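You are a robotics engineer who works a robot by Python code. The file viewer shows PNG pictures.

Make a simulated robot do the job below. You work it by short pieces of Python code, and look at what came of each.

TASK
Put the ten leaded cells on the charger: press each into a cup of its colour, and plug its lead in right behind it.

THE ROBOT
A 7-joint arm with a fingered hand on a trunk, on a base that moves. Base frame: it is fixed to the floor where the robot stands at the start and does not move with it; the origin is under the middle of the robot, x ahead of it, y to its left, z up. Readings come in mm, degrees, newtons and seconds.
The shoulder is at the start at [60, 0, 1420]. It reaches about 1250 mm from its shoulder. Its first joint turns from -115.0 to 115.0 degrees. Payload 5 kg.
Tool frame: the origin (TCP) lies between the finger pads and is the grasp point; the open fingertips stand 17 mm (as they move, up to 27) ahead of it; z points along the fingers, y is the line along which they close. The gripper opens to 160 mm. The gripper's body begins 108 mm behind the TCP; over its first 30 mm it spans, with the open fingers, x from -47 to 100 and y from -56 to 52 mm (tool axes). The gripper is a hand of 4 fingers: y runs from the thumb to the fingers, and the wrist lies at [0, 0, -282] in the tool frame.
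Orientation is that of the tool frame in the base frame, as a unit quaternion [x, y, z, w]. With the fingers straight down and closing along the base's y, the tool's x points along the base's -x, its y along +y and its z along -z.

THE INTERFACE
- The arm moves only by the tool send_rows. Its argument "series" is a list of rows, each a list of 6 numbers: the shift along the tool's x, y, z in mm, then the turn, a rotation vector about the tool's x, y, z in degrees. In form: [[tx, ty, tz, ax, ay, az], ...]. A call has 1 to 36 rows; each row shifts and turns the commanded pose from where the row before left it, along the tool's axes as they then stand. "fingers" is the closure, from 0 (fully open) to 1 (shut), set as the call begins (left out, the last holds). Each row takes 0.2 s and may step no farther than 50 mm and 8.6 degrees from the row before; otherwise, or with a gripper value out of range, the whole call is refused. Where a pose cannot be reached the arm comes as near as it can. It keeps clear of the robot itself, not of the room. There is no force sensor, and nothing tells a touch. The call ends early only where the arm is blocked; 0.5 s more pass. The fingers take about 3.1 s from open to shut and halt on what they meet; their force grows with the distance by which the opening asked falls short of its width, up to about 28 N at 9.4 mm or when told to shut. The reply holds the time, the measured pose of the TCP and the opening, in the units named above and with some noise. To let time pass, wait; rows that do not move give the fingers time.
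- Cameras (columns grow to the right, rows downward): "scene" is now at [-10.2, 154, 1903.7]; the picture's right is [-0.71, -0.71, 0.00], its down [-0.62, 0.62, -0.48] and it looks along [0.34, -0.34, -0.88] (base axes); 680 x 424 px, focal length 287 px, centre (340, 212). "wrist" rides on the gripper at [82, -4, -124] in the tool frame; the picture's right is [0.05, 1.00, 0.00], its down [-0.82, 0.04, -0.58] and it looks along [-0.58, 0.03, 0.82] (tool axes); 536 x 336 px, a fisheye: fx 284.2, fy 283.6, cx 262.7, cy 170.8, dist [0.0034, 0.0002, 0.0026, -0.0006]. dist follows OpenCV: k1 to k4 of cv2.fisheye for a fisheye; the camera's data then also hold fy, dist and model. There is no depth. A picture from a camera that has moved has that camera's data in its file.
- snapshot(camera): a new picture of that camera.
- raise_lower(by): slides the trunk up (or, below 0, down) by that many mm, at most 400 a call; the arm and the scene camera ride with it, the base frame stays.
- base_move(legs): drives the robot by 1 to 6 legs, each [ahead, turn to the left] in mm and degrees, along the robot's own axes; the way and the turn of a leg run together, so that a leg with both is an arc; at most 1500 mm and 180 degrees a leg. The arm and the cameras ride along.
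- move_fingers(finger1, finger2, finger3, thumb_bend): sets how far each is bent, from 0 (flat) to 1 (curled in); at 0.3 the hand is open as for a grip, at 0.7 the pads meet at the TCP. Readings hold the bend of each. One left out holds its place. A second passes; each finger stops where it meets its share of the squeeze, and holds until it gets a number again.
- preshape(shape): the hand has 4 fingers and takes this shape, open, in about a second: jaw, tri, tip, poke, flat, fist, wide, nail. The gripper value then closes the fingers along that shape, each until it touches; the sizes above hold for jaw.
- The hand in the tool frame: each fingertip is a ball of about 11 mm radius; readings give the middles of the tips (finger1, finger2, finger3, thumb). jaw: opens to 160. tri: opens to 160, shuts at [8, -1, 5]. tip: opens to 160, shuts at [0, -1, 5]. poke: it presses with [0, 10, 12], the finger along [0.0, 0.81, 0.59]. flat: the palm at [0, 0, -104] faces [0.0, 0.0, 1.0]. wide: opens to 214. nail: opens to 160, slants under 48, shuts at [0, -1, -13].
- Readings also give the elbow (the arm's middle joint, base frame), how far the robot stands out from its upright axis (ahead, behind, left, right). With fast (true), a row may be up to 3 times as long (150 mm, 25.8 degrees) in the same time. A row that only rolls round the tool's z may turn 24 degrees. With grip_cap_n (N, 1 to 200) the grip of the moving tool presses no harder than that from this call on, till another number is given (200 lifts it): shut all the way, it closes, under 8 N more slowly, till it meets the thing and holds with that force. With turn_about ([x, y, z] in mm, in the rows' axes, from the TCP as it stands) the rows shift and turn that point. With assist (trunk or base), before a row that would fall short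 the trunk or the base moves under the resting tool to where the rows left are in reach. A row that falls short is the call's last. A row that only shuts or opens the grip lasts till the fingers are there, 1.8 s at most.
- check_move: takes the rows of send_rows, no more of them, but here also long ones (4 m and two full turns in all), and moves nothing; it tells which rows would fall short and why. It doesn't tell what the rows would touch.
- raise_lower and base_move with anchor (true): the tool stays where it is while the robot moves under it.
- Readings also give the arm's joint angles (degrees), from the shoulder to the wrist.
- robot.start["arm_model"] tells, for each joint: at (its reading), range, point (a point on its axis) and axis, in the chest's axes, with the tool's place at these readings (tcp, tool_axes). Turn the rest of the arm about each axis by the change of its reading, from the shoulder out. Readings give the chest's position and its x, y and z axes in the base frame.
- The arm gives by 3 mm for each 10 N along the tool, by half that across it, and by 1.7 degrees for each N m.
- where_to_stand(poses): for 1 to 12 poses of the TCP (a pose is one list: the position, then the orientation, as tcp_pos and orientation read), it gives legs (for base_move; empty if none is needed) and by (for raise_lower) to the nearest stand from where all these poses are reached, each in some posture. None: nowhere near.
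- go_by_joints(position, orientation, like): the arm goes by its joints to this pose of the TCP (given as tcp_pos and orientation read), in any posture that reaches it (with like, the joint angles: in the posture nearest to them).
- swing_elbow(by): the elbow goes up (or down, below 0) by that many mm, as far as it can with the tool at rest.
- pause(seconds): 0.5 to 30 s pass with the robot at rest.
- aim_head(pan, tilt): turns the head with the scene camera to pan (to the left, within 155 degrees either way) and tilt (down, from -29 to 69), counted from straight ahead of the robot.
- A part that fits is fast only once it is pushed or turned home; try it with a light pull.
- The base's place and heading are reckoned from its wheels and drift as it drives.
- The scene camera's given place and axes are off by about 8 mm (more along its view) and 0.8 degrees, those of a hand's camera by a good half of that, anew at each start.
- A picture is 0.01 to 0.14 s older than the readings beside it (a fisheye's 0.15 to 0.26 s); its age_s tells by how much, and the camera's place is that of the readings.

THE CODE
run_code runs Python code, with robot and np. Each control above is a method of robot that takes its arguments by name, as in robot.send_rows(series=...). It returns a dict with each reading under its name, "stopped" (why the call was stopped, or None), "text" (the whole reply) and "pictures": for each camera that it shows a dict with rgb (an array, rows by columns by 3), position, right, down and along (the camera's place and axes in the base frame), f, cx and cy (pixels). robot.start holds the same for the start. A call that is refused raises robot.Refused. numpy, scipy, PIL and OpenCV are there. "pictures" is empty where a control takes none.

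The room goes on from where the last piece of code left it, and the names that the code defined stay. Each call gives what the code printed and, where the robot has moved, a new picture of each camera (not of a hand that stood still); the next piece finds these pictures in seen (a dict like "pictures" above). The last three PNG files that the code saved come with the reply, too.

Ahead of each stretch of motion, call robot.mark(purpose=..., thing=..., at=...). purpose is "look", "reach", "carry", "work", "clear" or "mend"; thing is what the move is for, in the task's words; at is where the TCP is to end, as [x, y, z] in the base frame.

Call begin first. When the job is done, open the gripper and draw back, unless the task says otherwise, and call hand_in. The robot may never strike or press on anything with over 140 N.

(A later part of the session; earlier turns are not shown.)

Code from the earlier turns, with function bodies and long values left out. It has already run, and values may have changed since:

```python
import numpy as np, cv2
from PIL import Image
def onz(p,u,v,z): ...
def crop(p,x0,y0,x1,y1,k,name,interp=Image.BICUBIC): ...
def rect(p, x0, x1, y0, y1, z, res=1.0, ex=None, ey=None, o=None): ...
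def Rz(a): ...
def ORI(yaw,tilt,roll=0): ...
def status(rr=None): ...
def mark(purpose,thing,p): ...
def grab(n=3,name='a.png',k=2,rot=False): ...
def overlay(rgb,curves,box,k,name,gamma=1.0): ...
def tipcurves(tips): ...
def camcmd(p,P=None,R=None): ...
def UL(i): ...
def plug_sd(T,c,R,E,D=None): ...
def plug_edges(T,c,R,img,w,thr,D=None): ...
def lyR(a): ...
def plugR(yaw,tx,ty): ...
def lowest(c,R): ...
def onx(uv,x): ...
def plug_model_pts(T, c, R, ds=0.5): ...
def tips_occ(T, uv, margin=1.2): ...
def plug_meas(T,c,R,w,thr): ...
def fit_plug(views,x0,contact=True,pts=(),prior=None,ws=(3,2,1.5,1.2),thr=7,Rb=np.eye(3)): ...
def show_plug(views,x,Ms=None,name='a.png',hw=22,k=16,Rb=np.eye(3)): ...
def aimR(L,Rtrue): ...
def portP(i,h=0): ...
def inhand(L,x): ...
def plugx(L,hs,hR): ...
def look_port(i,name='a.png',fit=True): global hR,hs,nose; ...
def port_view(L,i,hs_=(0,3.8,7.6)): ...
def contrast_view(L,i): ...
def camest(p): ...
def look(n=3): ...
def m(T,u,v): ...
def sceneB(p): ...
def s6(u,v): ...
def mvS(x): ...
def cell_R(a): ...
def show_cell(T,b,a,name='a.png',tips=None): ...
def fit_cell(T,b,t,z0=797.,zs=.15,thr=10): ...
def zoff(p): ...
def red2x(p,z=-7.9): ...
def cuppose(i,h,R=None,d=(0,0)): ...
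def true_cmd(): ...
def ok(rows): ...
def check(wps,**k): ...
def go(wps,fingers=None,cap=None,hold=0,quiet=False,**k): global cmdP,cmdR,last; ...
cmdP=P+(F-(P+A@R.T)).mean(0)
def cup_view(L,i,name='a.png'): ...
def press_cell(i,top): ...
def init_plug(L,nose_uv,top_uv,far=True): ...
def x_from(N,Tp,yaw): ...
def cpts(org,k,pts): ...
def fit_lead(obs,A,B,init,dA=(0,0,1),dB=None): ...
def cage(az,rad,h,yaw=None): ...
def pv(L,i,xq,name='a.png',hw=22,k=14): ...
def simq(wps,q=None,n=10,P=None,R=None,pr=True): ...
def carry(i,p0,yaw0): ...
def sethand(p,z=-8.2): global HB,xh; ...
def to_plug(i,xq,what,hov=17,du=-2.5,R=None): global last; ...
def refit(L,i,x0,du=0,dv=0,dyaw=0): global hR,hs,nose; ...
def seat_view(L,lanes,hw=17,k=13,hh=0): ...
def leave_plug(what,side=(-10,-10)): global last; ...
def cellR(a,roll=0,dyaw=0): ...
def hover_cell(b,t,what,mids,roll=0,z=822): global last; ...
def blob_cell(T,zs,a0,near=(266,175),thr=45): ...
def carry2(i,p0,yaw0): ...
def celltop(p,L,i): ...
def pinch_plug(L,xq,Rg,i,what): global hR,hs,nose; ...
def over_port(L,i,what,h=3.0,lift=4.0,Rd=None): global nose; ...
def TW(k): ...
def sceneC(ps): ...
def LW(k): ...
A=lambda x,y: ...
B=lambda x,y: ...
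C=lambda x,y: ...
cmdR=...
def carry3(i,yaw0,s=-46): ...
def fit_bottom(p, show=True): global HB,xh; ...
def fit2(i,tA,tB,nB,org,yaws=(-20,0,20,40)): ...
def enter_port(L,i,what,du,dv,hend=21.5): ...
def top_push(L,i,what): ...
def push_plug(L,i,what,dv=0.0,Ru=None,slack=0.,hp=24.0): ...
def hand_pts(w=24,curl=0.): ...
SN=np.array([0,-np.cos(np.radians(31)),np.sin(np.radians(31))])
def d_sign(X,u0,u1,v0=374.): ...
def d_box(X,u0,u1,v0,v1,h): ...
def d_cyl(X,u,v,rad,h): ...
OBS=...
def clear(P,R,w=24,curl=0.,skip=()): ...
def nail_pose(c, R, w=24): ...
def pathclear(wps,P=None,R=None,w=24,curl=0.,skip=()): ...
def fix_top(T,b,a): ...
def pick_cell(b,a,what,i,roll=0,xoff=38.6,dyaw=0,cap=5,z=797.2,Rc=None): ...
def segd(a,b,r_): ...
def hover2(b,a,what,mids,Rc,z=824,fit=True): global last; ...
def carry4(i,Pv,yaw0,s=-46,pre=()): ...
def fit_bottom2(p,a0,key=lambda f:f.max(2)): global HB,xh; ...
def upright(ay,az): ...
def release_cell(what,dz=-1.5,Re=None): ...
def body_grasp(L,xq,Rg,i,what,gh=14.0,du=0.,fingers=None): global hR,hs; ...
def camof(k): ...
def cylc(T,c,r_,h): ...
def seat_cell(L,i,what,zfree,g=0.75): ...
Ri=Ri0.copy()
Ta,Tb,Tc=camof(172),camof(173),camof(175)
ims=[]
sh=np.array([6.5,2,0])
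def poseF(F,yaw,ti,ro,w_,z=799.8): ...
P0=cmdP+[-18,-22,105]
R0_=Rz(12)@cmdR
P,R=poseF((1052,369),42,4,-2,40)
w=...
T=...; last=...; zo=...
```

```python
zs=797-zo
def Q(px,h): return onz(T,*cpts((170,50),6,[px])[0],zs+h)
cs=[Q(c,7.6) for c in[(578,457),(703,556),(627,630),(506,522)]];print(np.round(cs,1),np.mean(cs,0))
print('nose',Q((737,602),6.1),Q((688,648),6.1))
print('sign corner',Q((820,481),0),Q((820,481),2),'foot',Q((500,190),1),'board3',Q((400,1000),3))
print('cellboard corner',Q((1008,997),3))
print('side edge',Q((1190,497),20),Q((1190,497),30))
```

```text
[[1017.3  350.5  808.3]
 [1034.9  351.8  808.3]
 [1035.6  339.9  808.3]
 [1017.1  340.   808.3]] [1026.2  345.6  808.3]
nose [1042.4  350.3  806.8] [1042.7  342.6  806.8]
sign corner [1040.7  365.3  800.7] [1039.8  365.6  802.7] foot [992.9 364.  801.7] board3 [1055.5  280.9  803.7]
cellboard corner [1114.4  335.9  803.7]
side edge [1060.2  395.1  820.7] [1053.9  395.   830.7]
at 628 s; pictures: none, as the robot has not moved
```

```python
sh=np.array([1043.5-1040,373-366,0])
pp_=[poseF(F,42,4,-2,41.5,804.0) for F in((1055,364),(1049,358.3),(1041.5,345),(1034,332))]
for P,R in pp_: print(np.round(P,1),clear(P+sh-[0,0,3.7],R,41.5,0,skip=('plugE',))[:3])
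mark('reach','plug of the blue cell at the foot of the sign',pp_[0][0])
go([(pp_[0][0]+[0,-1,14],R,9),(pp_[0][0],R,5)],hold=1)
p=grab(name=None);a_=overlay(p['rgb'],[],(190,90,350,230),5,None,0.7);print(zoff(p))
mark('work','sweep the plug out from the sign',pp_[-1][0])
go([pp_[1]+(4,),pp_[2]+(5,),pp_[3]+(5,)],hold=1)
p=grab(name=None);T=camcmd(p);zo=zoff(p);print(zo)
Image.fromarray(np.hstack([a_,overlay(p['rgb'],[],(190,90,350,230),5,None,0.7)])).save('a.png')
```

```text
[1031.5  344.1  804. ] [(7.1, 'sign2', 'f2a'), (8.4, 'mat', 'f3a'), (11.1, 'sign3', 'f3a')]
[1025.5  338.4  804. ] [(6.5, 'sign2', 'f2a'), (8.4, 'mat', 'f3a'), (11.7, 'board3', 'thumb ip')]
[1018.   325.1  804. ] [(7.5, 'board3', 'thumb ip'), (8.4, 'mat', 'f3a'), (9.2, 'sign2', 'f1b')]
[1010.5  312.1  804. ] [(3.1, 'board3', 'thumb1'), (8.4, 'mat', 'f3a'), (8.5, 'sign2', 'f1b')]
t 629.5 stop None tcp [1029.5  342.8  800.6] err [-1.9 -1.3 -3.4] rerr [-0.1 -0.1  0.2] w 39.5 q [28.2, 66.9, -7.9, 85.4, 23.7, 26.9, -5.5]
pic 213
-2.825091458688462
t 632.0 stop None tcp [1010.7  311.9  802. ] err [ 0.2 -0.2 -2. ] rerr [-0.1  0.1  0. ] w 39.0 q [29.0, 64.5, -6.4, 91.8, 24.0, 22.8, -6.9]
pic 214
-1.5351833288368653
at 632 s; pictures: scene, wrist, a.png
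```

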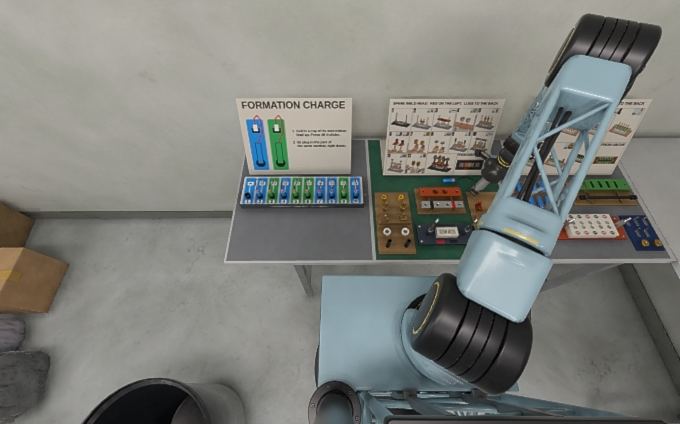

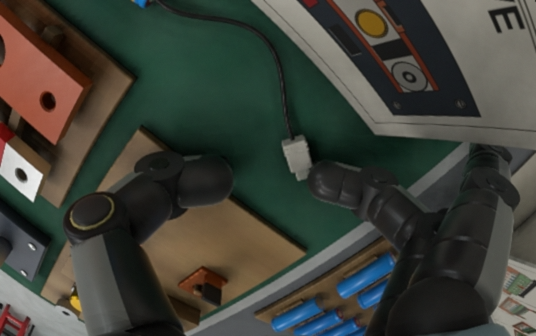

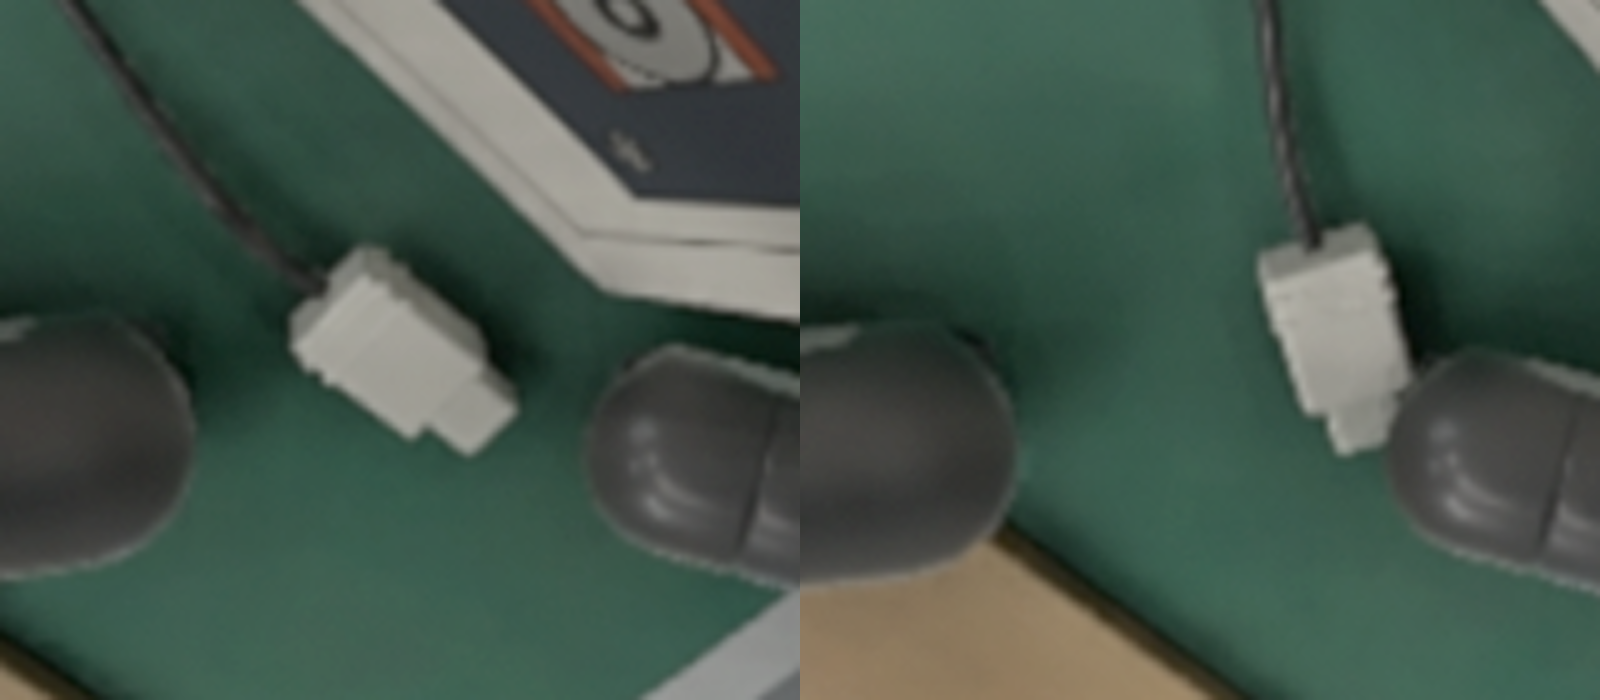

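```python
zs=797-zo
cs=np.array([onz(T,*c,zs+7.6) for c in cpts((190,90),5,[(466,284),(578,258),(612,388),(505,414)])]);cp=cs.mean(0);ap=cs[2]+cs[3]-cs[0]-cs[1];print(np.round(cs,1),cp,np.degrees(np.arctan2(ap[1],ap[0])))
sc_=onz(T,375,134,zs+1);print('sign corner',sc_)
sh=np.array([1043.5-sc_[0],373-sc_[1],0])
for yaw,ti in((42,4),(42,2),(45,4),(40,2),(38,2)):
    R=ORI(yaw,ti,-2);P=np.r_[cp[:2],0]-R@np.array([0,-1.3,-4]);P[2]=799
    print(yaw,ti,np.round(P,1),[[c for c in clear(P+sh+[0,0,h],R,w_,cu,skip=('plugE',)) if c[1]!='mat'][0] for h,w_,cu in((0,30,0),(0,8,.5),(10,4,1))])
```

```text
[[1006.9  325.6  806.1]
 [1013.1  336.   806.1]
 [1028.   328.2  806.1]
 [1021.8  317.6  806.1]] [1017.5  326.9  806.1] -27.74742378278179
sign corner [1041.9  367.1  799.5]
42 4 [1018.3  328.   799. ] [(6.6, 'sign2', 'f1b'), (4.9, 'sign2', 'f1b'), (4.5, 'sign2', 'f1b')]
42 2 [1018.4  327.9  799. ] [(4.3, 'sign2', 'f1b'), (2.6, 'sign2', 'f1b'), (2.7, 'sign2', 'f1b')]
45 4 [1018.3  328.1  799. ] [(2.6, 'sign2', 'f1b'), (1.0, 'sign2', 'f1b'), (0.5, 'sign2', 'f1b')]
40 2 [1018.5  327.9  799. ] [(7.0, 'sign2', 'f1b'), (5.2, 'sign2', 'f1b'), (5.4, 'sign2', 'f1b')]
38 2 [1018.5  327.9  799. ] [(8.6, 'board3', 'thumb ip'), (7.9, 'sign2', 'f1b'), (8.1, 'sign2', 'f1b')]
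at 632 s; pictures: none, as the robot has not moved
```

```python
Rg=ORI(41.5,4.5,-1.5);pk=np.r_[cp[:2],0]-Rg@np.array([0,-1.3,-4]);pk[2]=798.3
mark('reach','plug of the last blue cell',pk)
go([(pk+[0,0,5.5],Rg,7)],quiet=True)
go([(pk,Rg,3)],fingers=0.83,hold=1)
p=grab(name=None);T=camcmd(p);print(zoff(p),p['tips'])
overlay(p['rgb'],[],(190,90,350,230),6,'a.png',0.7);
```

```text
t 634.3 stop None tcp [1016.9  327.   798.7] err [-1.4 -1.   0.4] rerr [-0.5  0.2  0.2] w 28.4 q [28.7, 66.1, -7.0, 88.2, 24.0, 25.6, -5.6]
pic 215
-0.4330451755431568 [[28.7, 123.1, -13.3], [0.1, 20.2, -14.1], [-28.8, 122.5, -13.5], [0.4, -27.9, -14.6]]
at 634 s; pictures: scene, wrist, a.png
```

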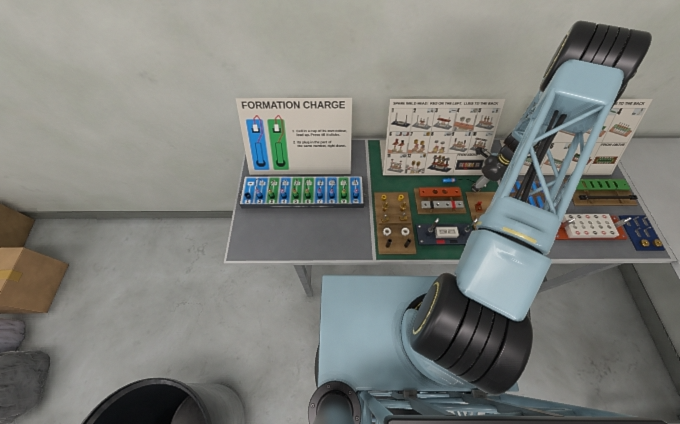

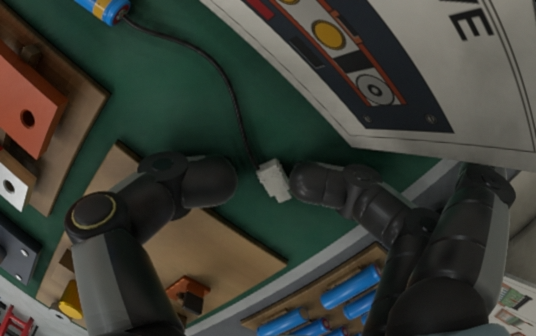

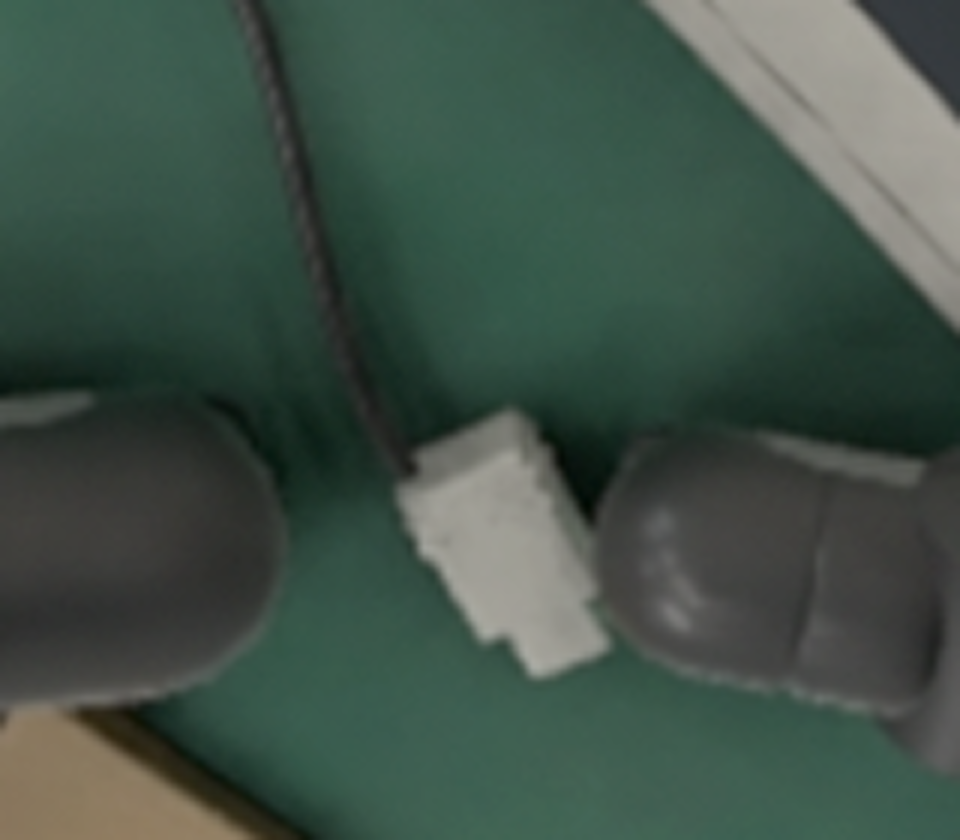

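```python
p=grab(1,name=None);a_=overlay(p['rgb'],[],(210,110,330,230),7,None,0.7)
p=grab(3,name=None);T=camcmd(p);print(zoff(p),p['tips'])
Image.fromarray(np.hstack([a_,overlay(p['rgb'],[],(210,110,330,230),7,None,0.7)])).save('a.png')
```

```text
pic 216
pic 217
-0.4330451755431568 [[28.7, 123.1, -13.3], [0.1, 20.2, -14.1], [-28.8, 122.5, -13.5], [0.4, -27.9, -14.6]]
at 634 s; pictures: a.png
```

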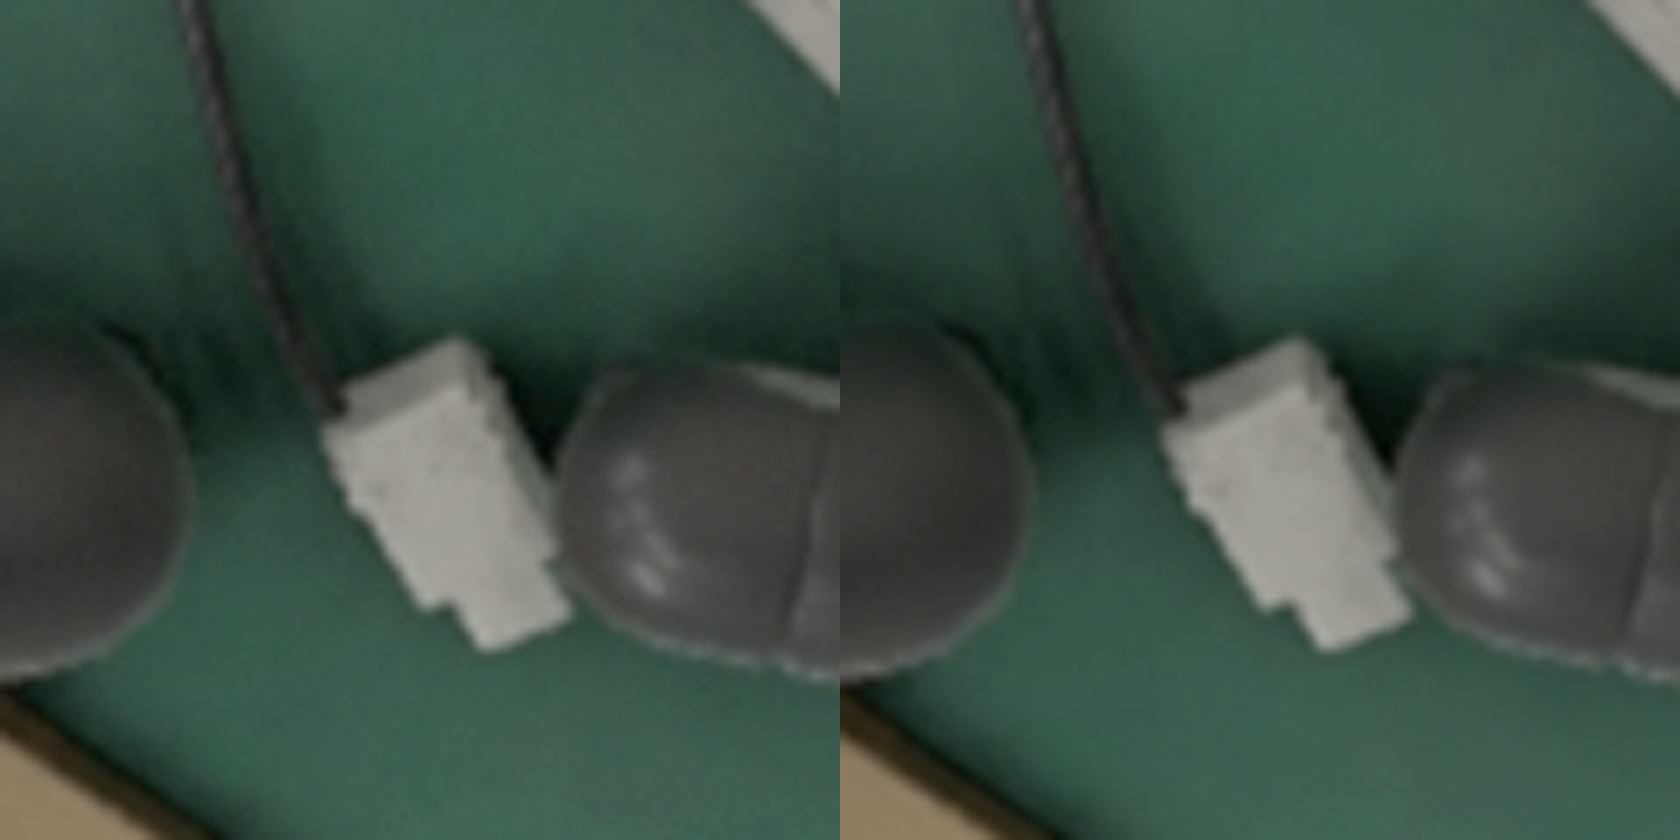

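```python
go([(cmdP+Rg[:,0]*[-1.5,-1.5,0],Rg)],fingers=1.0,cap=5,hold=6)
print(last['fingertips'])
pk=cmdP.copy()
mark('carry','last blue cell, by its plug, to mat 1',[340,45,800])
go([(pk+[0,-1,16],Rg,6)],quiet=True)
go([(pk+[0,-8,40],Rg,10)],cap=14,hold=2)
p=grab(name=None);print(p['tips'],last['width'])
overlay(p['rgb'],[],(190,70,350,230),6,'a.png',0.7);
```

```text
t 636.4 stop None tcp [1019.2  325.7  797.2] err [-0.1 -1.2 -1.1] rerr [ 0.4 -0.9  0.2] w 9.2 q [29.0, 65.7, -6.6, 89.3, 24.1, 23.5, -6.2]
[[30.1, 110.3, -2.8], [-0.8, 12.5, -12.7], [-30.1, 116.5, -7.0], [0.2, -18.4, -15.6]]
t 638.9 stop None tcp [1018.1  317.3  836. ] err [-1.2 -1.6 -2.3] rerr [-0.3 -0.2  0. ] w 3.0 q [29.0, 61.9, -7.2, 91.8, 23.5, 25.8, -6.0]
pic 218
[[30.3, 95.1, 4.0], [-0.4, 12.5, -11.3], [-29.5, 105.3, -0.3], [0.5, -16.0, -15.0]] 3.0
at 639 s; pictures: scene, wrist, a.png
```

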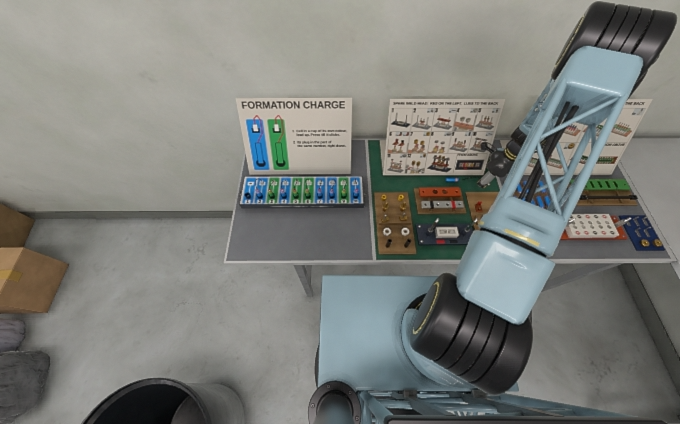

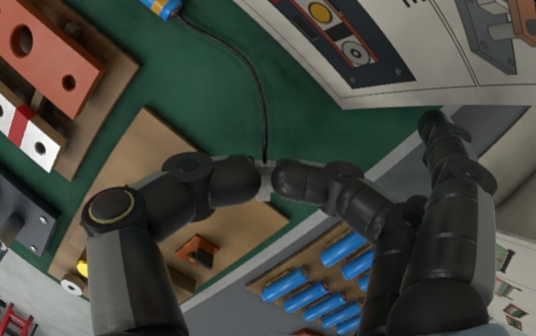

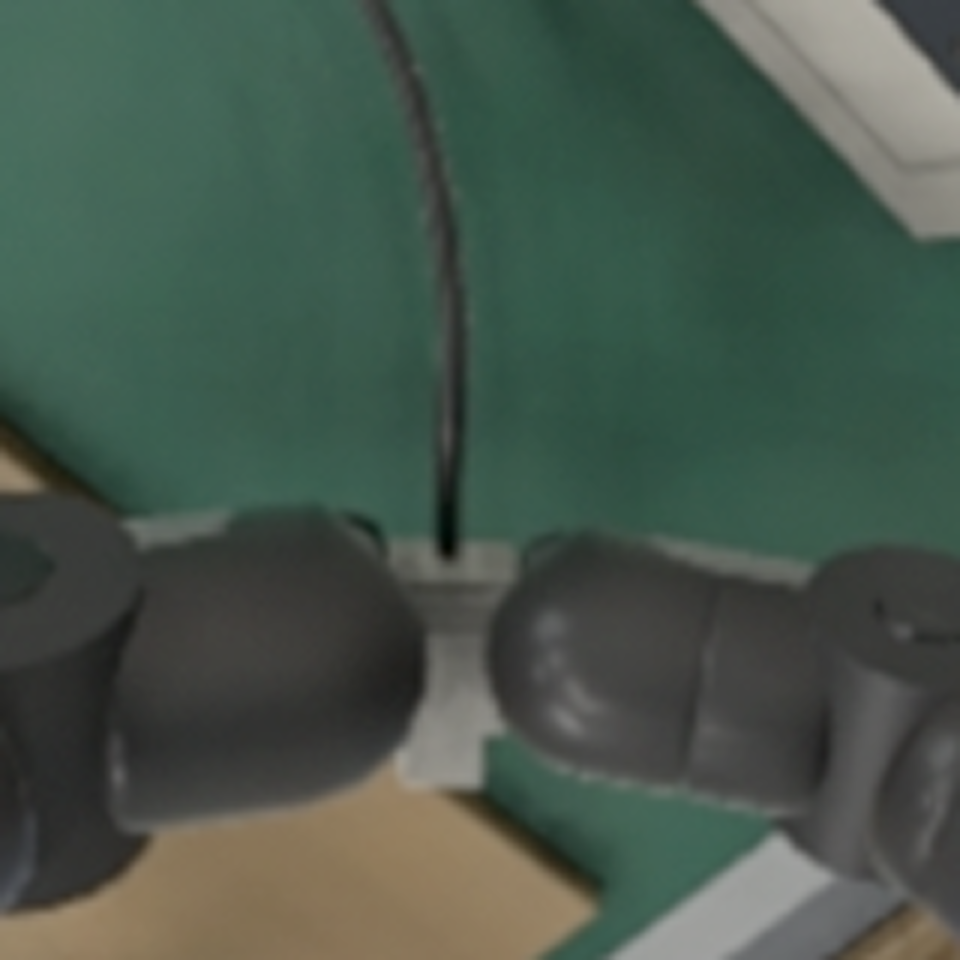

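```python
w=[(np.array([1015,305,885.]),Rg,18),(np.array([1004,297,935.]),ORI(45,3,-1),12),(np.array([994,293,965.]),ORI(50,2,-1),8),(np.array([985,285,1010.]),ORI(55,0,0),12)]
print(pathclear([(w_[0]+sh,)+w_[1:] for w_ in w],cmdP+sh,cmdR,w=4,curl=1,skip=('plugE','cellE')))
go(w,hold=1)
p=grab(1,name=None);print(zoff(p),p['tips'])
crop(p,170,20,370,220,5,'a.png',Image.LANCZOS)
```

```text
[((16.8, 'sign2', 'f1a'), [1020.0, 319.0, 857.0]), ((20.3, 'sign2', 'f1a'), [1018.0, 314.0, 874.0]), ((25.6, 'sign2', 'f1a'), [1016.0, 310.0, 889.0])]
t 642.5 stop None tcp [ 984.5  283.3 1007.5] err [-0.5 -1.7 -2.5] rerr [-0.3 -0.3  0. ] w 3.0 q [21.9, 44.0, -13.0, 102.3, 15.0, 35.5, -9.6]
pic 219
-3.3459401354477905 [[30.3, 95.1, 4.0], [-0.4, 12.5, -11.3], [-30.3, 98.8, 2.9], [0.5, -16.0, -15.0]]
at 643 s; pictures: scene, wrist, a.png
```

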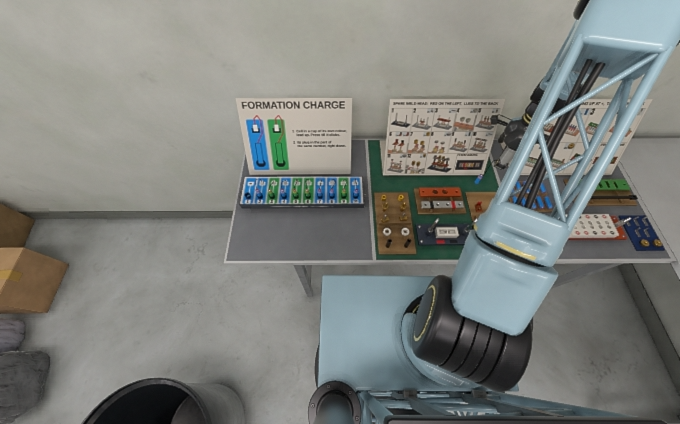

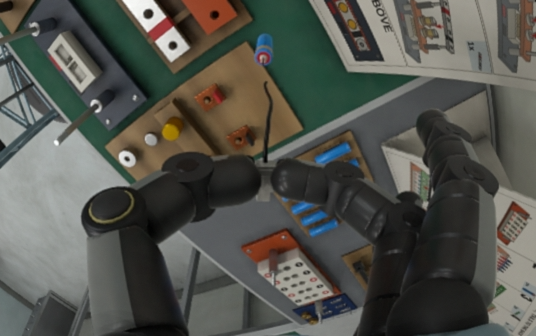

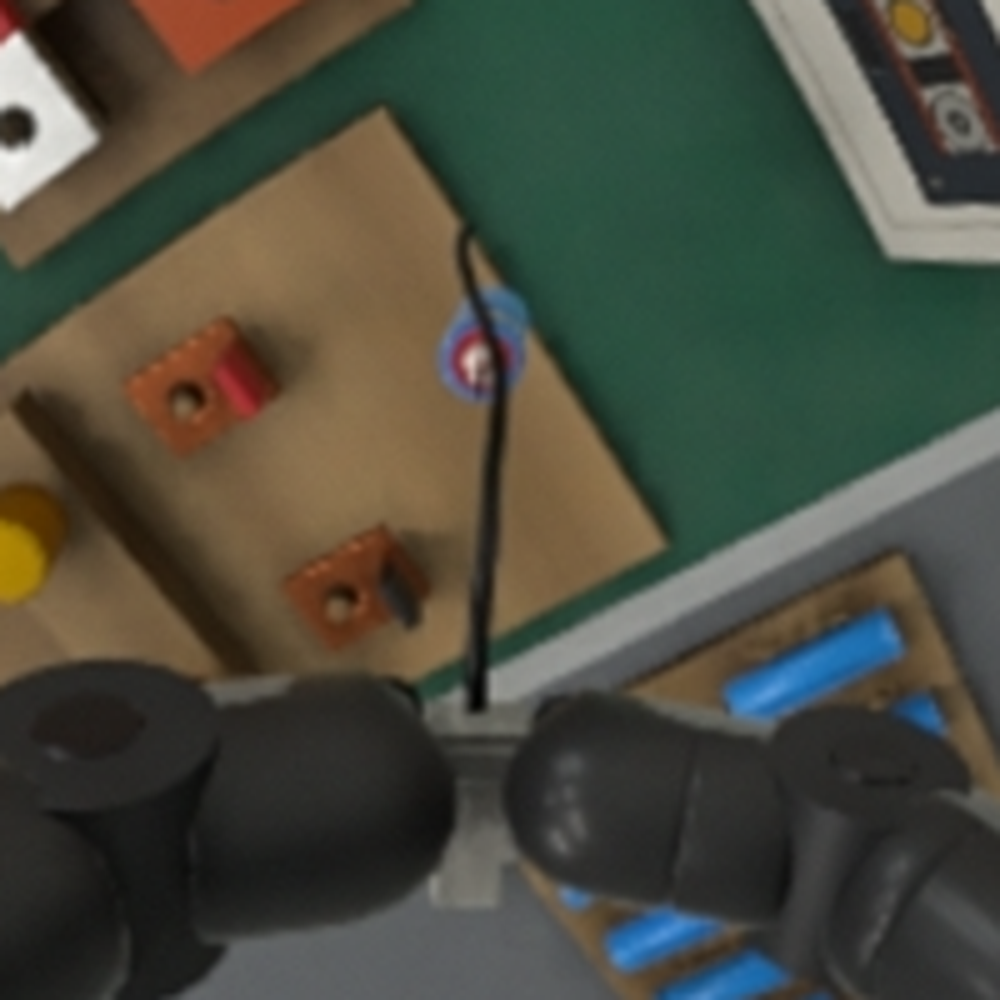

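```python
last=robot.raise_lower(by=-55,anchor=True)
status();print(last['chest position'],last['stopped'],last['fingertips'])
d=np.array([1.,0,0]);B0=np.array([100,46,797.])
Rl=ORI(90,0,-3)
def route(t1=0,r1=0):
    return [(np.array([955,268,1042.]),ORI(58,0),16),(np.array([860,228,1075.]),ORI(64,0,r1*.3),30),(np.array([640,195,1085.]),ORI(74,t1*.7,r1*.7),36),(np.array([400,135,1075.]),ORI(84,t1,r1),36),(np.array([200,72,1030.]),ORI(90,t1*.6,-3+r1*.5),28),(B0+d*22+[0,0,185],Rl,14)]
lay=[(B0+d*26+[0,0,148],Rl,10),(B0+d*68+[0,0,126],Rl,12),(B0+d*108+[0,0,90],Rl,12),(B0+d*140+[0,0,50],ORI(90,0,-7),12),(B0+d*156+[0,0,16],ORI(90,0,-9),10),(B0+d*159+[0,0,7],ORI(90,0,-9),5)]
ph=B0+d*40+[0,0,27]
turn=[(lay[-1][0]+[0,0,40],ORI(95,0,-6)),(B0+d*120+[0,0,75],ORI(150,0)),(B0+d*70+[0,0,70],ORI(215,0)),(ph+[0,0,15],ORI(270,0,-1)),(ph,ORI(270,0,-1))]
for t1,r1 in((0,0),(0,12),(-12,0)):
    print(t1,r1);q=simq(route(t1,r1)+lay[-1:]+turn)
```

```text
t 648.5 stop None tcp [ 984.5  283.6 1007.5] err [-0.5 -1.4 -2.5] rerr [-0.4 -0.3  0. ] w 2.9 q [21.0, 39.5, -14.2, 102.1, 13.4, 40.2, -8.4]
[263.8, 269.6, 1255.0] None [[30.3, 95.1, 4.0], [-0.4, 12.5, -11.3], [-30.1, 95.3, 4.8], [0.5, -16.0, -15.0]]
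0 0
[19.0, 34.0, -14.0, 106.0, 12.0, 41.0, -9.0] 0.0
[13.0, 25.0, -14.0, 118.0, 9.0, 38.0, -7.0] 0.0
[-7.0, 16.0, -9.0, 130.0, 4.0, 34.0, 10.0] 0.0
[-30.0, 17.0, -1.0, 131.0, 1.0, 33.0, 33.0] 0.0
[-52.0, 27.0, -0.0, 122.0, -5.0, 30.0, 55.0] 0.0
[-60.0, 35.0, -1.0, 115.0, -5.0, 29.0, 62.0] 0.0
[-63.0, 51.0, -10.0, 129.0, -8.0, -5.0, 63.0] 0.0
[-57.0, 45.0, -6.0, 130.0, -12.0, 1.0, 59.0] 0.0
[-40.0, 44.0, 13.0, 124.0, -36.0, 16.0, 24.0] 0.0
[-31.0, 49.0, 29.0, 118.0, -55.0, 26.0, -23.0] 0.0
[-25.0, 58.0, 39.0, 114.0, -66.0, 35.0, -71.0] 0.0
[-26.0, 59.0, 37.0, 113.0, -67.0, 34.0, -70.0] 0.0
0 12
[19.0, 34.0, -14.0, 106.0, 12.0, 41.0, -9.0] 0.0
[13.0, 26.0, -14.0, 115.0, 9.0, 43.0, -7.0] 0.0
[-4.0, 20.0, -8.0, 124.0, 6.0, 45.0, 7.0] 0.0
[-24.0, 21.0, 2.0, 124.0, 8.0, 45.0, 25.0] 0.0
[-47.0, 28.0, 3.0, 119.0, 1.0, 35.0, 48.0] 0.0
[-61.0, 35.0, -2.0, 115.0, -3.0, 28.0, 61.0] 0.0
[-63.0, 51.0, -10.0, 129.0, -6.0, -5.0, 61.0] 0.0
[-57.0, 45.0, -6.0, 130.0, -10.0, 1.0, 57.0] 0.0
[-41.0, 44.0, 13.0, 124.0, -34.0, 16.0, 22.0] 0.0
[-32.0, 49.0, 28.0, 118.0, -54.0, 26.0, -24.0] 0.0
[-26.0, 58.0, 38.0, 114.0, -65.0, 34.0, -71.0] 0.0
[-27.0, 59.0, 37.0, 113.0, -67.0, 33.0, -70.0] 0.0
-12 0
[19.0, 34.0, -14.0, 106.0, 12.0, 41.0, -9.0] 0.0
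[13.0, 25.0, -14.0, 118.0, 9.0, 38.0, -7.0] 0.0
[-16.0, 18.0, -14.0, 128.0, -6.0, 37.0, 22.0] 0.0
[-40.0, 20.0, -7.0, 126.0, -11.0, 42.0, 47.0] 0.0
[-56.0, 29.0, -1.0, 118.0, -10.0, 38.0, 61.0] 0.0
[-58.0, 35.0, 1.0, 115.0, -7.0, 29.0, 64.0] 0.0
[-63.0, 51.0, -11.0, 129.0, -11.0, -5.0, 66.0] 0.0
[-57.0, 45.0, -6.0, 130.0, -15.0, 1.0, 62.0] 0.0
[-39.0, 44.0, 14.0, 124.0, -38.0, 16.0, 26.0] 0.0
[-30.0, 50.0, 30.0, 118.0, -57.0, 27.0, -22.0] 0.0
[-25.0, 59.0, 39.0, 114.0, -67.0, 35.0, -70.0] 0.0
[-26.0, 60.0, 38.0, 113.0, -68.0, 34.0, -69.0] 0.0
at 648 s; pictures: scene, wrist
```

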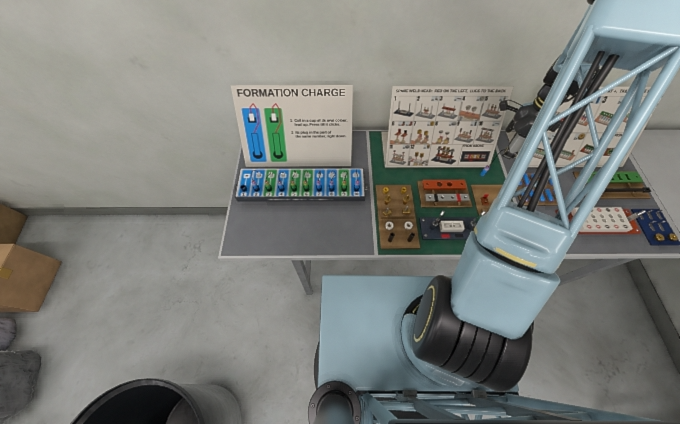

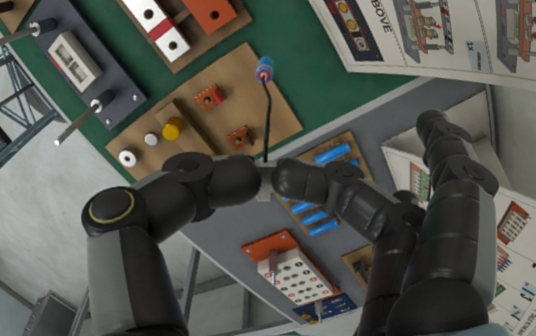

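```python
w=route(0,0)
mark('carry','last blue cell, by its plug, to mat 1',lay[-1][0])
if check(w+lay[:2]):
    go(w,hold=0)
    p=grab(1,name=None);T=camcmd(p);print(zoff(p),p['tips'])
    crop(p,170,0,370,200,5,'a.png',Image.LANCZOS)
```

```text
42 every row is in reach
t 655.9 stop None tcp [122.   42.  976.9] err [-0.  -4.  -5.1] rerr [-0.   0.2 -0. ] w 2.6 q [-59.3, 35.1, 0.2, 115.6, -5.3, 27.8, 62.9]
pic 220
-5.1222745982069 [[30.3, 95.1, 4.0], [-0.4, 12.5, -11.3], [-30.1, 95.3, 4.8], [0.5, -16.0, -15.0]]
at 656 s; pictures: scene, wrist, a.png
```

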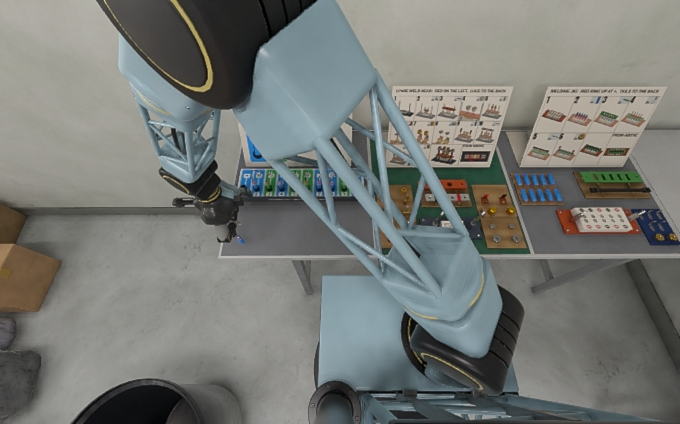

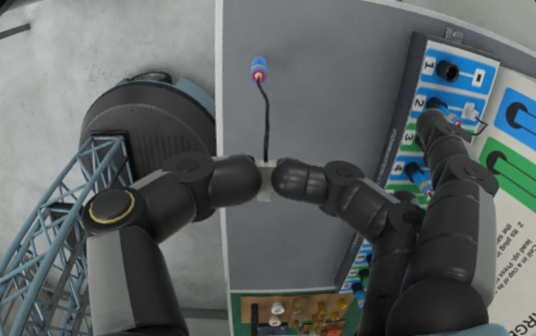

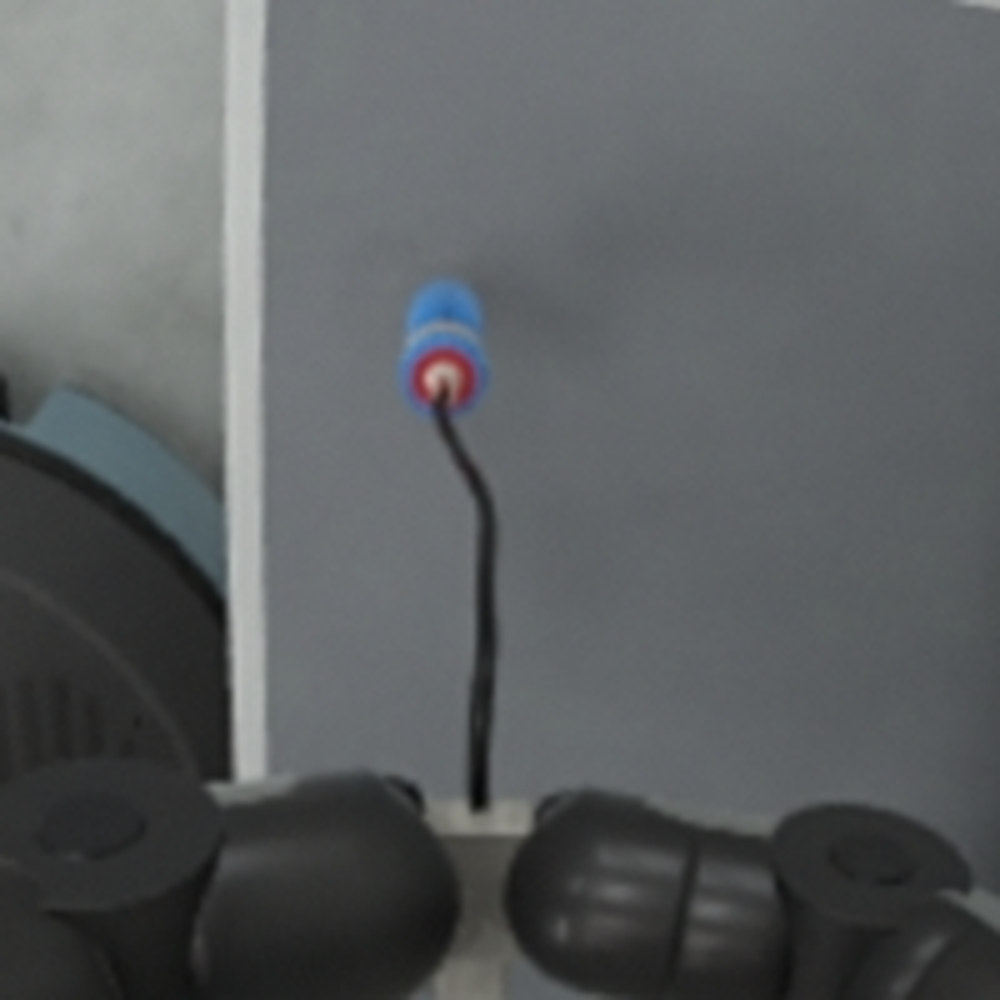

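```python
print('bottom',onz(T,259,62,830),'top',onz(T,258.6,76,878))
lay=[(B0+d*26+[0,8,149],Rl,10),(B0+d*68+[0,10,127],Rl,12),(B0+d*108+[0,10,91],Rl,12),(B0+d*138+[0,10,51],ORI(90,0,-7),12),(B0+d*153+[0,10,17],ORI(90,0,-9),10),(B0+d*156+[0,10,8],ORI(90,0,-9),5)]
print(clear(lay[-1][0],lay[-1][1],24,0)[:3])
if check(lay):
    go(lay,hold=1)
    p=grab(2,name=None);T=camcmd(p);print(zoff(p),p['tips'])
```

```text
bottom [101.5  44.9 830. ] top [102.4  42.9 878. ]
[(9.8, 'mat', 'thumb2'), (18.9, 'charger', 'f1a'), (49.7, 'cells', 'f1a')]
22 every row is in reach
t 660.8 stop None tcp [254.4  52.5 803.6] err [-1.6 -3.5 -1.4] rerr [-0.2 -0.   0.1] w 3.1 q [-62.0, 51.0, -9.9, 128.3, -6.1, -3.9, 61.0]
pic 221
-2.224751069947615 [[30.3, 95.1, 4.0], [-0.4, 12.5, -11.3], [-29.4, 95.0, 5.2], [0.5, -16.0, -15.0]]
at 661 s; pictures: scene, wrist
```

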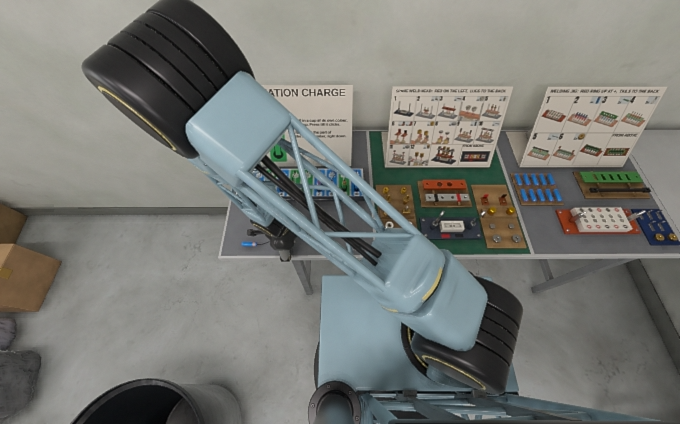

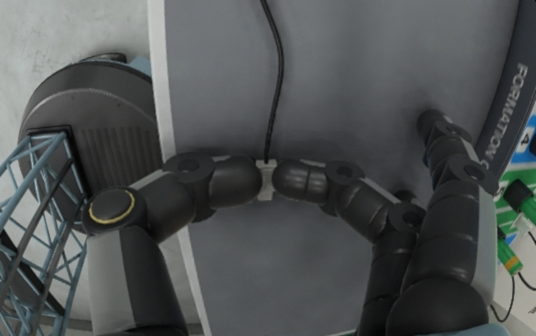

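```python
a=np.array([1.,0,0]);ph=np.array([133,47,826.]);Rc=ORI(270,0,-1)
turn=[(cmdP+[-3,0,30],ORI(92,0,-7),14),(np.array([215,56,865.]),ORI(150,0)),(np.array([165,52,865.]),ORI(215,0)),(ph+[0,0,15],Rc),(ph,Rc,12)]
print(pathclear(turn))
if check(turn):
    mark('clear','plug of the last blue cell',cmdP+[0,0,30])
    go([],fingers=0.85,cap=200,hold=3,quiet=True)
    mark('reach','blue cell for cup 1',ph-[0,0,28])
    go(turn,hold=2)
    p=grab(name=None);T=camcmd(p);zo=zoff(p);print(zo,p['tips'])
    b0,t0=blob_cell(T,797-zo,a);b,a,zs=fit_cell(T,b0,t0,797-zo);show_cell(T,b,a,'a.png',p['tips'])
```

```text
[((22.5, 'charger', 'f3a'), [255.0, 56.0, 821.0]), ((28.3, 'charger', 'f3a'), [253.0, 56.0, 834.0]), ((30.6, 'charger', 'f3a'), [251.0, 56.0, 841.0])]
26 every row is in reach
t 668.9 stop None tcp [132.4  43.  820.4] err [-0.6 -4.  -5.6] rerr [-0.3 -0.4  0.3] w 24.0 q [-26.9, 60.5, 37.7, 112.0, -67.3, 34.6, -69.9]
pic 222
-5.925526352419183 [[30.0, 122.6, -12.8], [0.1, 22.6, -11.9], [-30.2, 124.7, -14.9], [-0.3, -25.2, -13.4]]
cell bottom [ 90.8  49.8 809.9] dir -2.2 surface 802.9 n 126 med 0.21
at 669 s; pictures: scene, wrist, a.png
```

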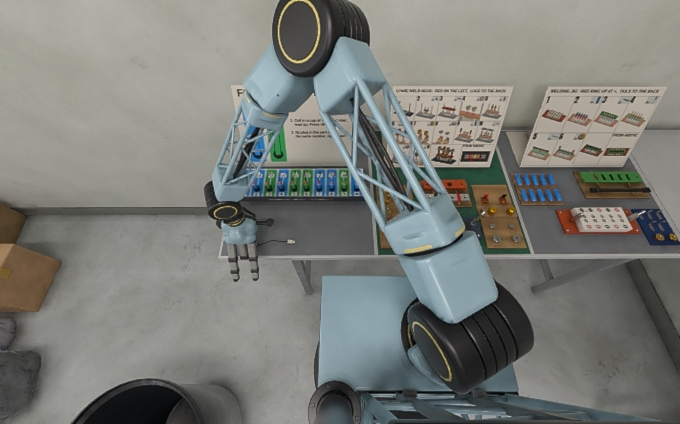

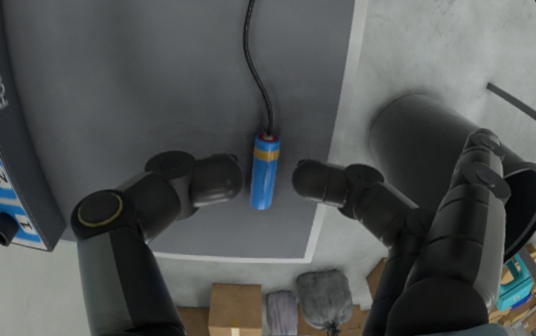

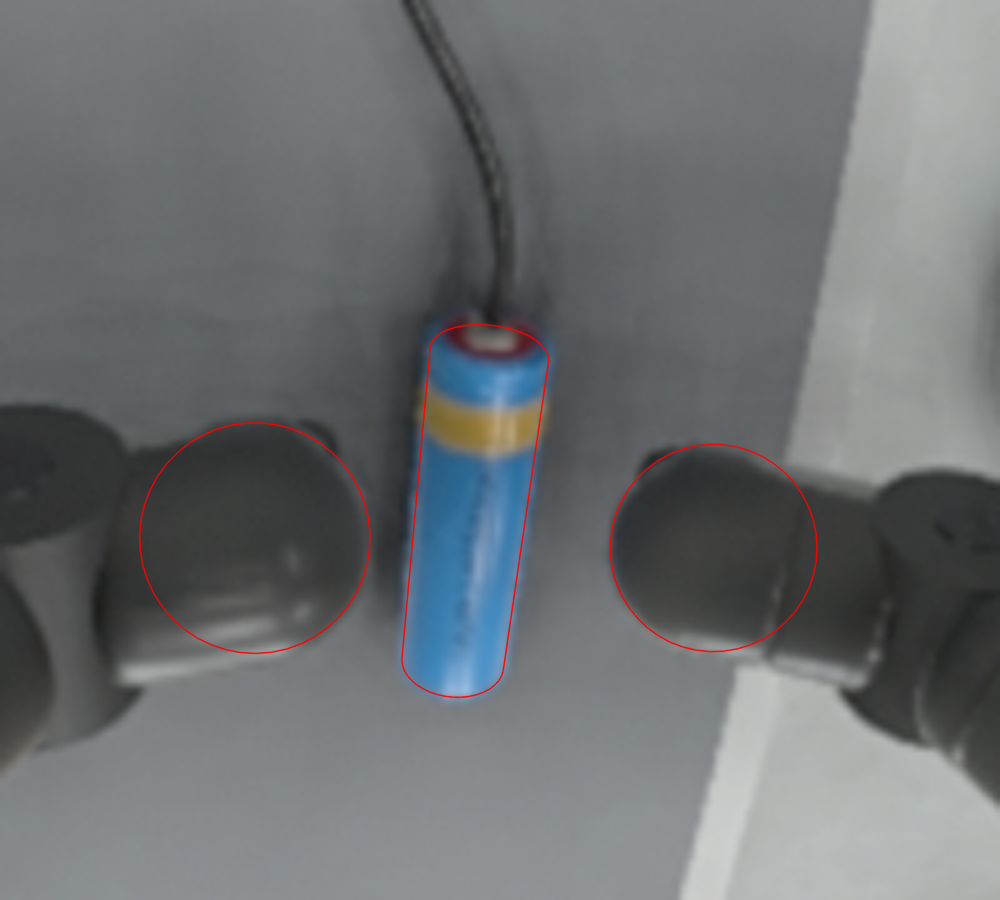

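```python
X=onz(T,*cpts((170,70),5,[(490,338)])[0],b[2]);d_=(X-b)@a-48.6;print('axial',d_);b=b+a*d_
pk,Rc,p=pick_cell(b,a,'blue cell for cup 1',1,roll=-1,z=798.6)
c=cuppose(1,60)[0];P=cmdP;s_=-48;y=-40-s_
cw=[(P*.9+c*.1+[-8,0,45],ORI(-55,3,-10)),(P*.7+c*.3+[-14,0,80],ORI(-20,10,-28)),(P*.5+c*.5+[-8,0,85],ORI(0,20,s_*.88)),(P*.22+c*.78+[-3,0,62],ORI(y-6,50,s_)),(c+[0,-5,20],ORI(y-4,78,s_+3)),(c+[0,0,-15],Ri,20)]
print([np.round(w_[0]).tolist() for w_ in cw])
simq(cw+[cuppose(1,-5)]);print(pathclear(cw,w=6,curl=1));check(cw+[cuppose(1,-5)])
```

```text
axial 1.9400323174746958
t 670.2 stop None tcp [130.8  44.  798.8] err [-0.5 -2.9  0.2] rerr [-0.  -0.2  0.2] w 25.3 q [-28.6, 62.0, 35.4, 111.1, -69.0, 32.5, -66.1]
t 671.9 stop None tcp [130.4  42.8 797.2] err [-0.9 -4.  -1.4] rerr [ 0.  -0.1  0.4] w 12.5 q [-28.6, 62.1, 35.4, 111.0, -68.9, 32.6, -66.3]
[[30.8, 113.8, -5.7], [-0.6, 13.0, -13.8], [-29.9, 112.8, -5.0], [-0.5, -19.6, -15.8]]
t 674.3 stop None tcp [132.6  45.6 836.5] err [ 1.3 -4.2 -4.1] rerr [-0.3 -0.3  0.4] w 6.7 q [-26.3, 58.9, 38.4, 112.4, -65.2, 35.0, -69.5]
pic 223
[[30.4, 100.4, 3.6], [-0.1, 11.6, -12.4], [-30.7, 94.9, 4.0], [0.0, -17.2, -14.6]] 6.7
HB [-37.1  -2.3  -8.2]
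[[119.0, 70.0, 895.0], [104.0, 111.0, 948.0], [101.0, 151.0, 971.0], [94.0, 208.0, 974.0], [87.0, 247.0, 952.0], [87.0, 252.0, 917.0]]
[-19.0, 64.0, 52.0, 103.0, -57.0, 57.0, -117.0] 0.0
[-29.0, 68.0, 52.0, 85.0, -56.0, 87.0, -152.0] 0.0
[-38.0, 69.0, 46.0, 78.0, -65.0, 100.0, -164.0] 0.0
[-47.0, 71.0, 34.0, 74.0, -77.0, 105.0, -148.0] 0.0
[-54.0, 77.0, 23.0, 72.0, -89.0, 107.0, -128.0] 0.0
[-57.0, 83.0, 19.0, 66.0, -93.0, 110.0, -120.0] 0.0
[-57.0, 89.0, 18.0, 61.0, -93.0, 109.0, -120.0] 0.0
[((13.6, 'cells', 'f2a'), [87.0, 252.0, 917.0]), ((31.3, 'cells', 'f2a'), [87.0, 250.0, 939.0]), ((43.6, 'mat', 'f3a'), [129.0, 52.0, 852.0])]
23 every row is in reach
at 674 s; pictures: scene, wrist, a.png
```

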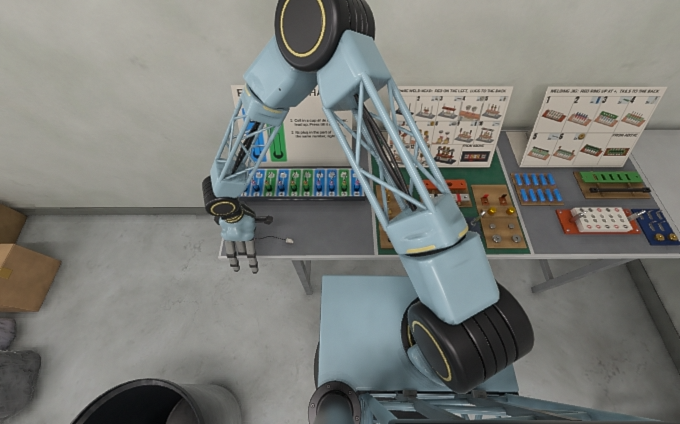

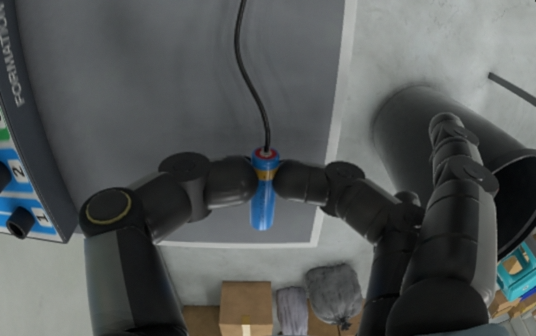

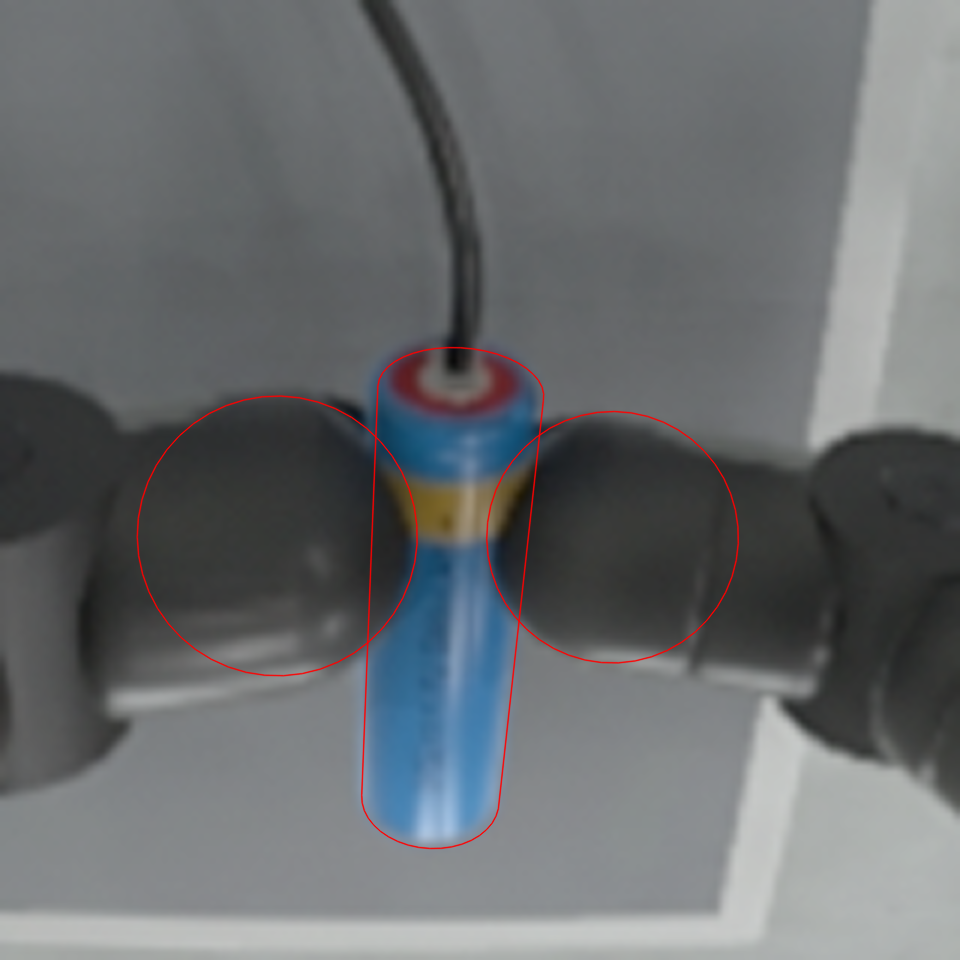

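```python
go(cw,hold=2)
p,L=look();sethand(p);cup_view(L,1);
```

```text
t 679.3 stop None tcp [ 84.7 247.  909.5] err [-2.3 -5.1 -7.2] rerr [-0.1 -0.2  0.4] w 6.7 q [-65.0, 82.3, 4.6, 66.2, -80.0, 101.1, -120.2]
pic 224
locate n 407 inl 353 med 0.19 x [0.09, -1.16, 1.57, -0.06, 0.2, 0.17]
HB [-36.8  -2.2  -8.2]
bottom rel cup [-1.7 -5.9 39. ] axis [0.003, 0.001, 1.0] tips [-0.4, 12.3, -13.2] [0.0, -17.2, -14.6]
at 681 s; pictures: scene, wrist, a.png
```

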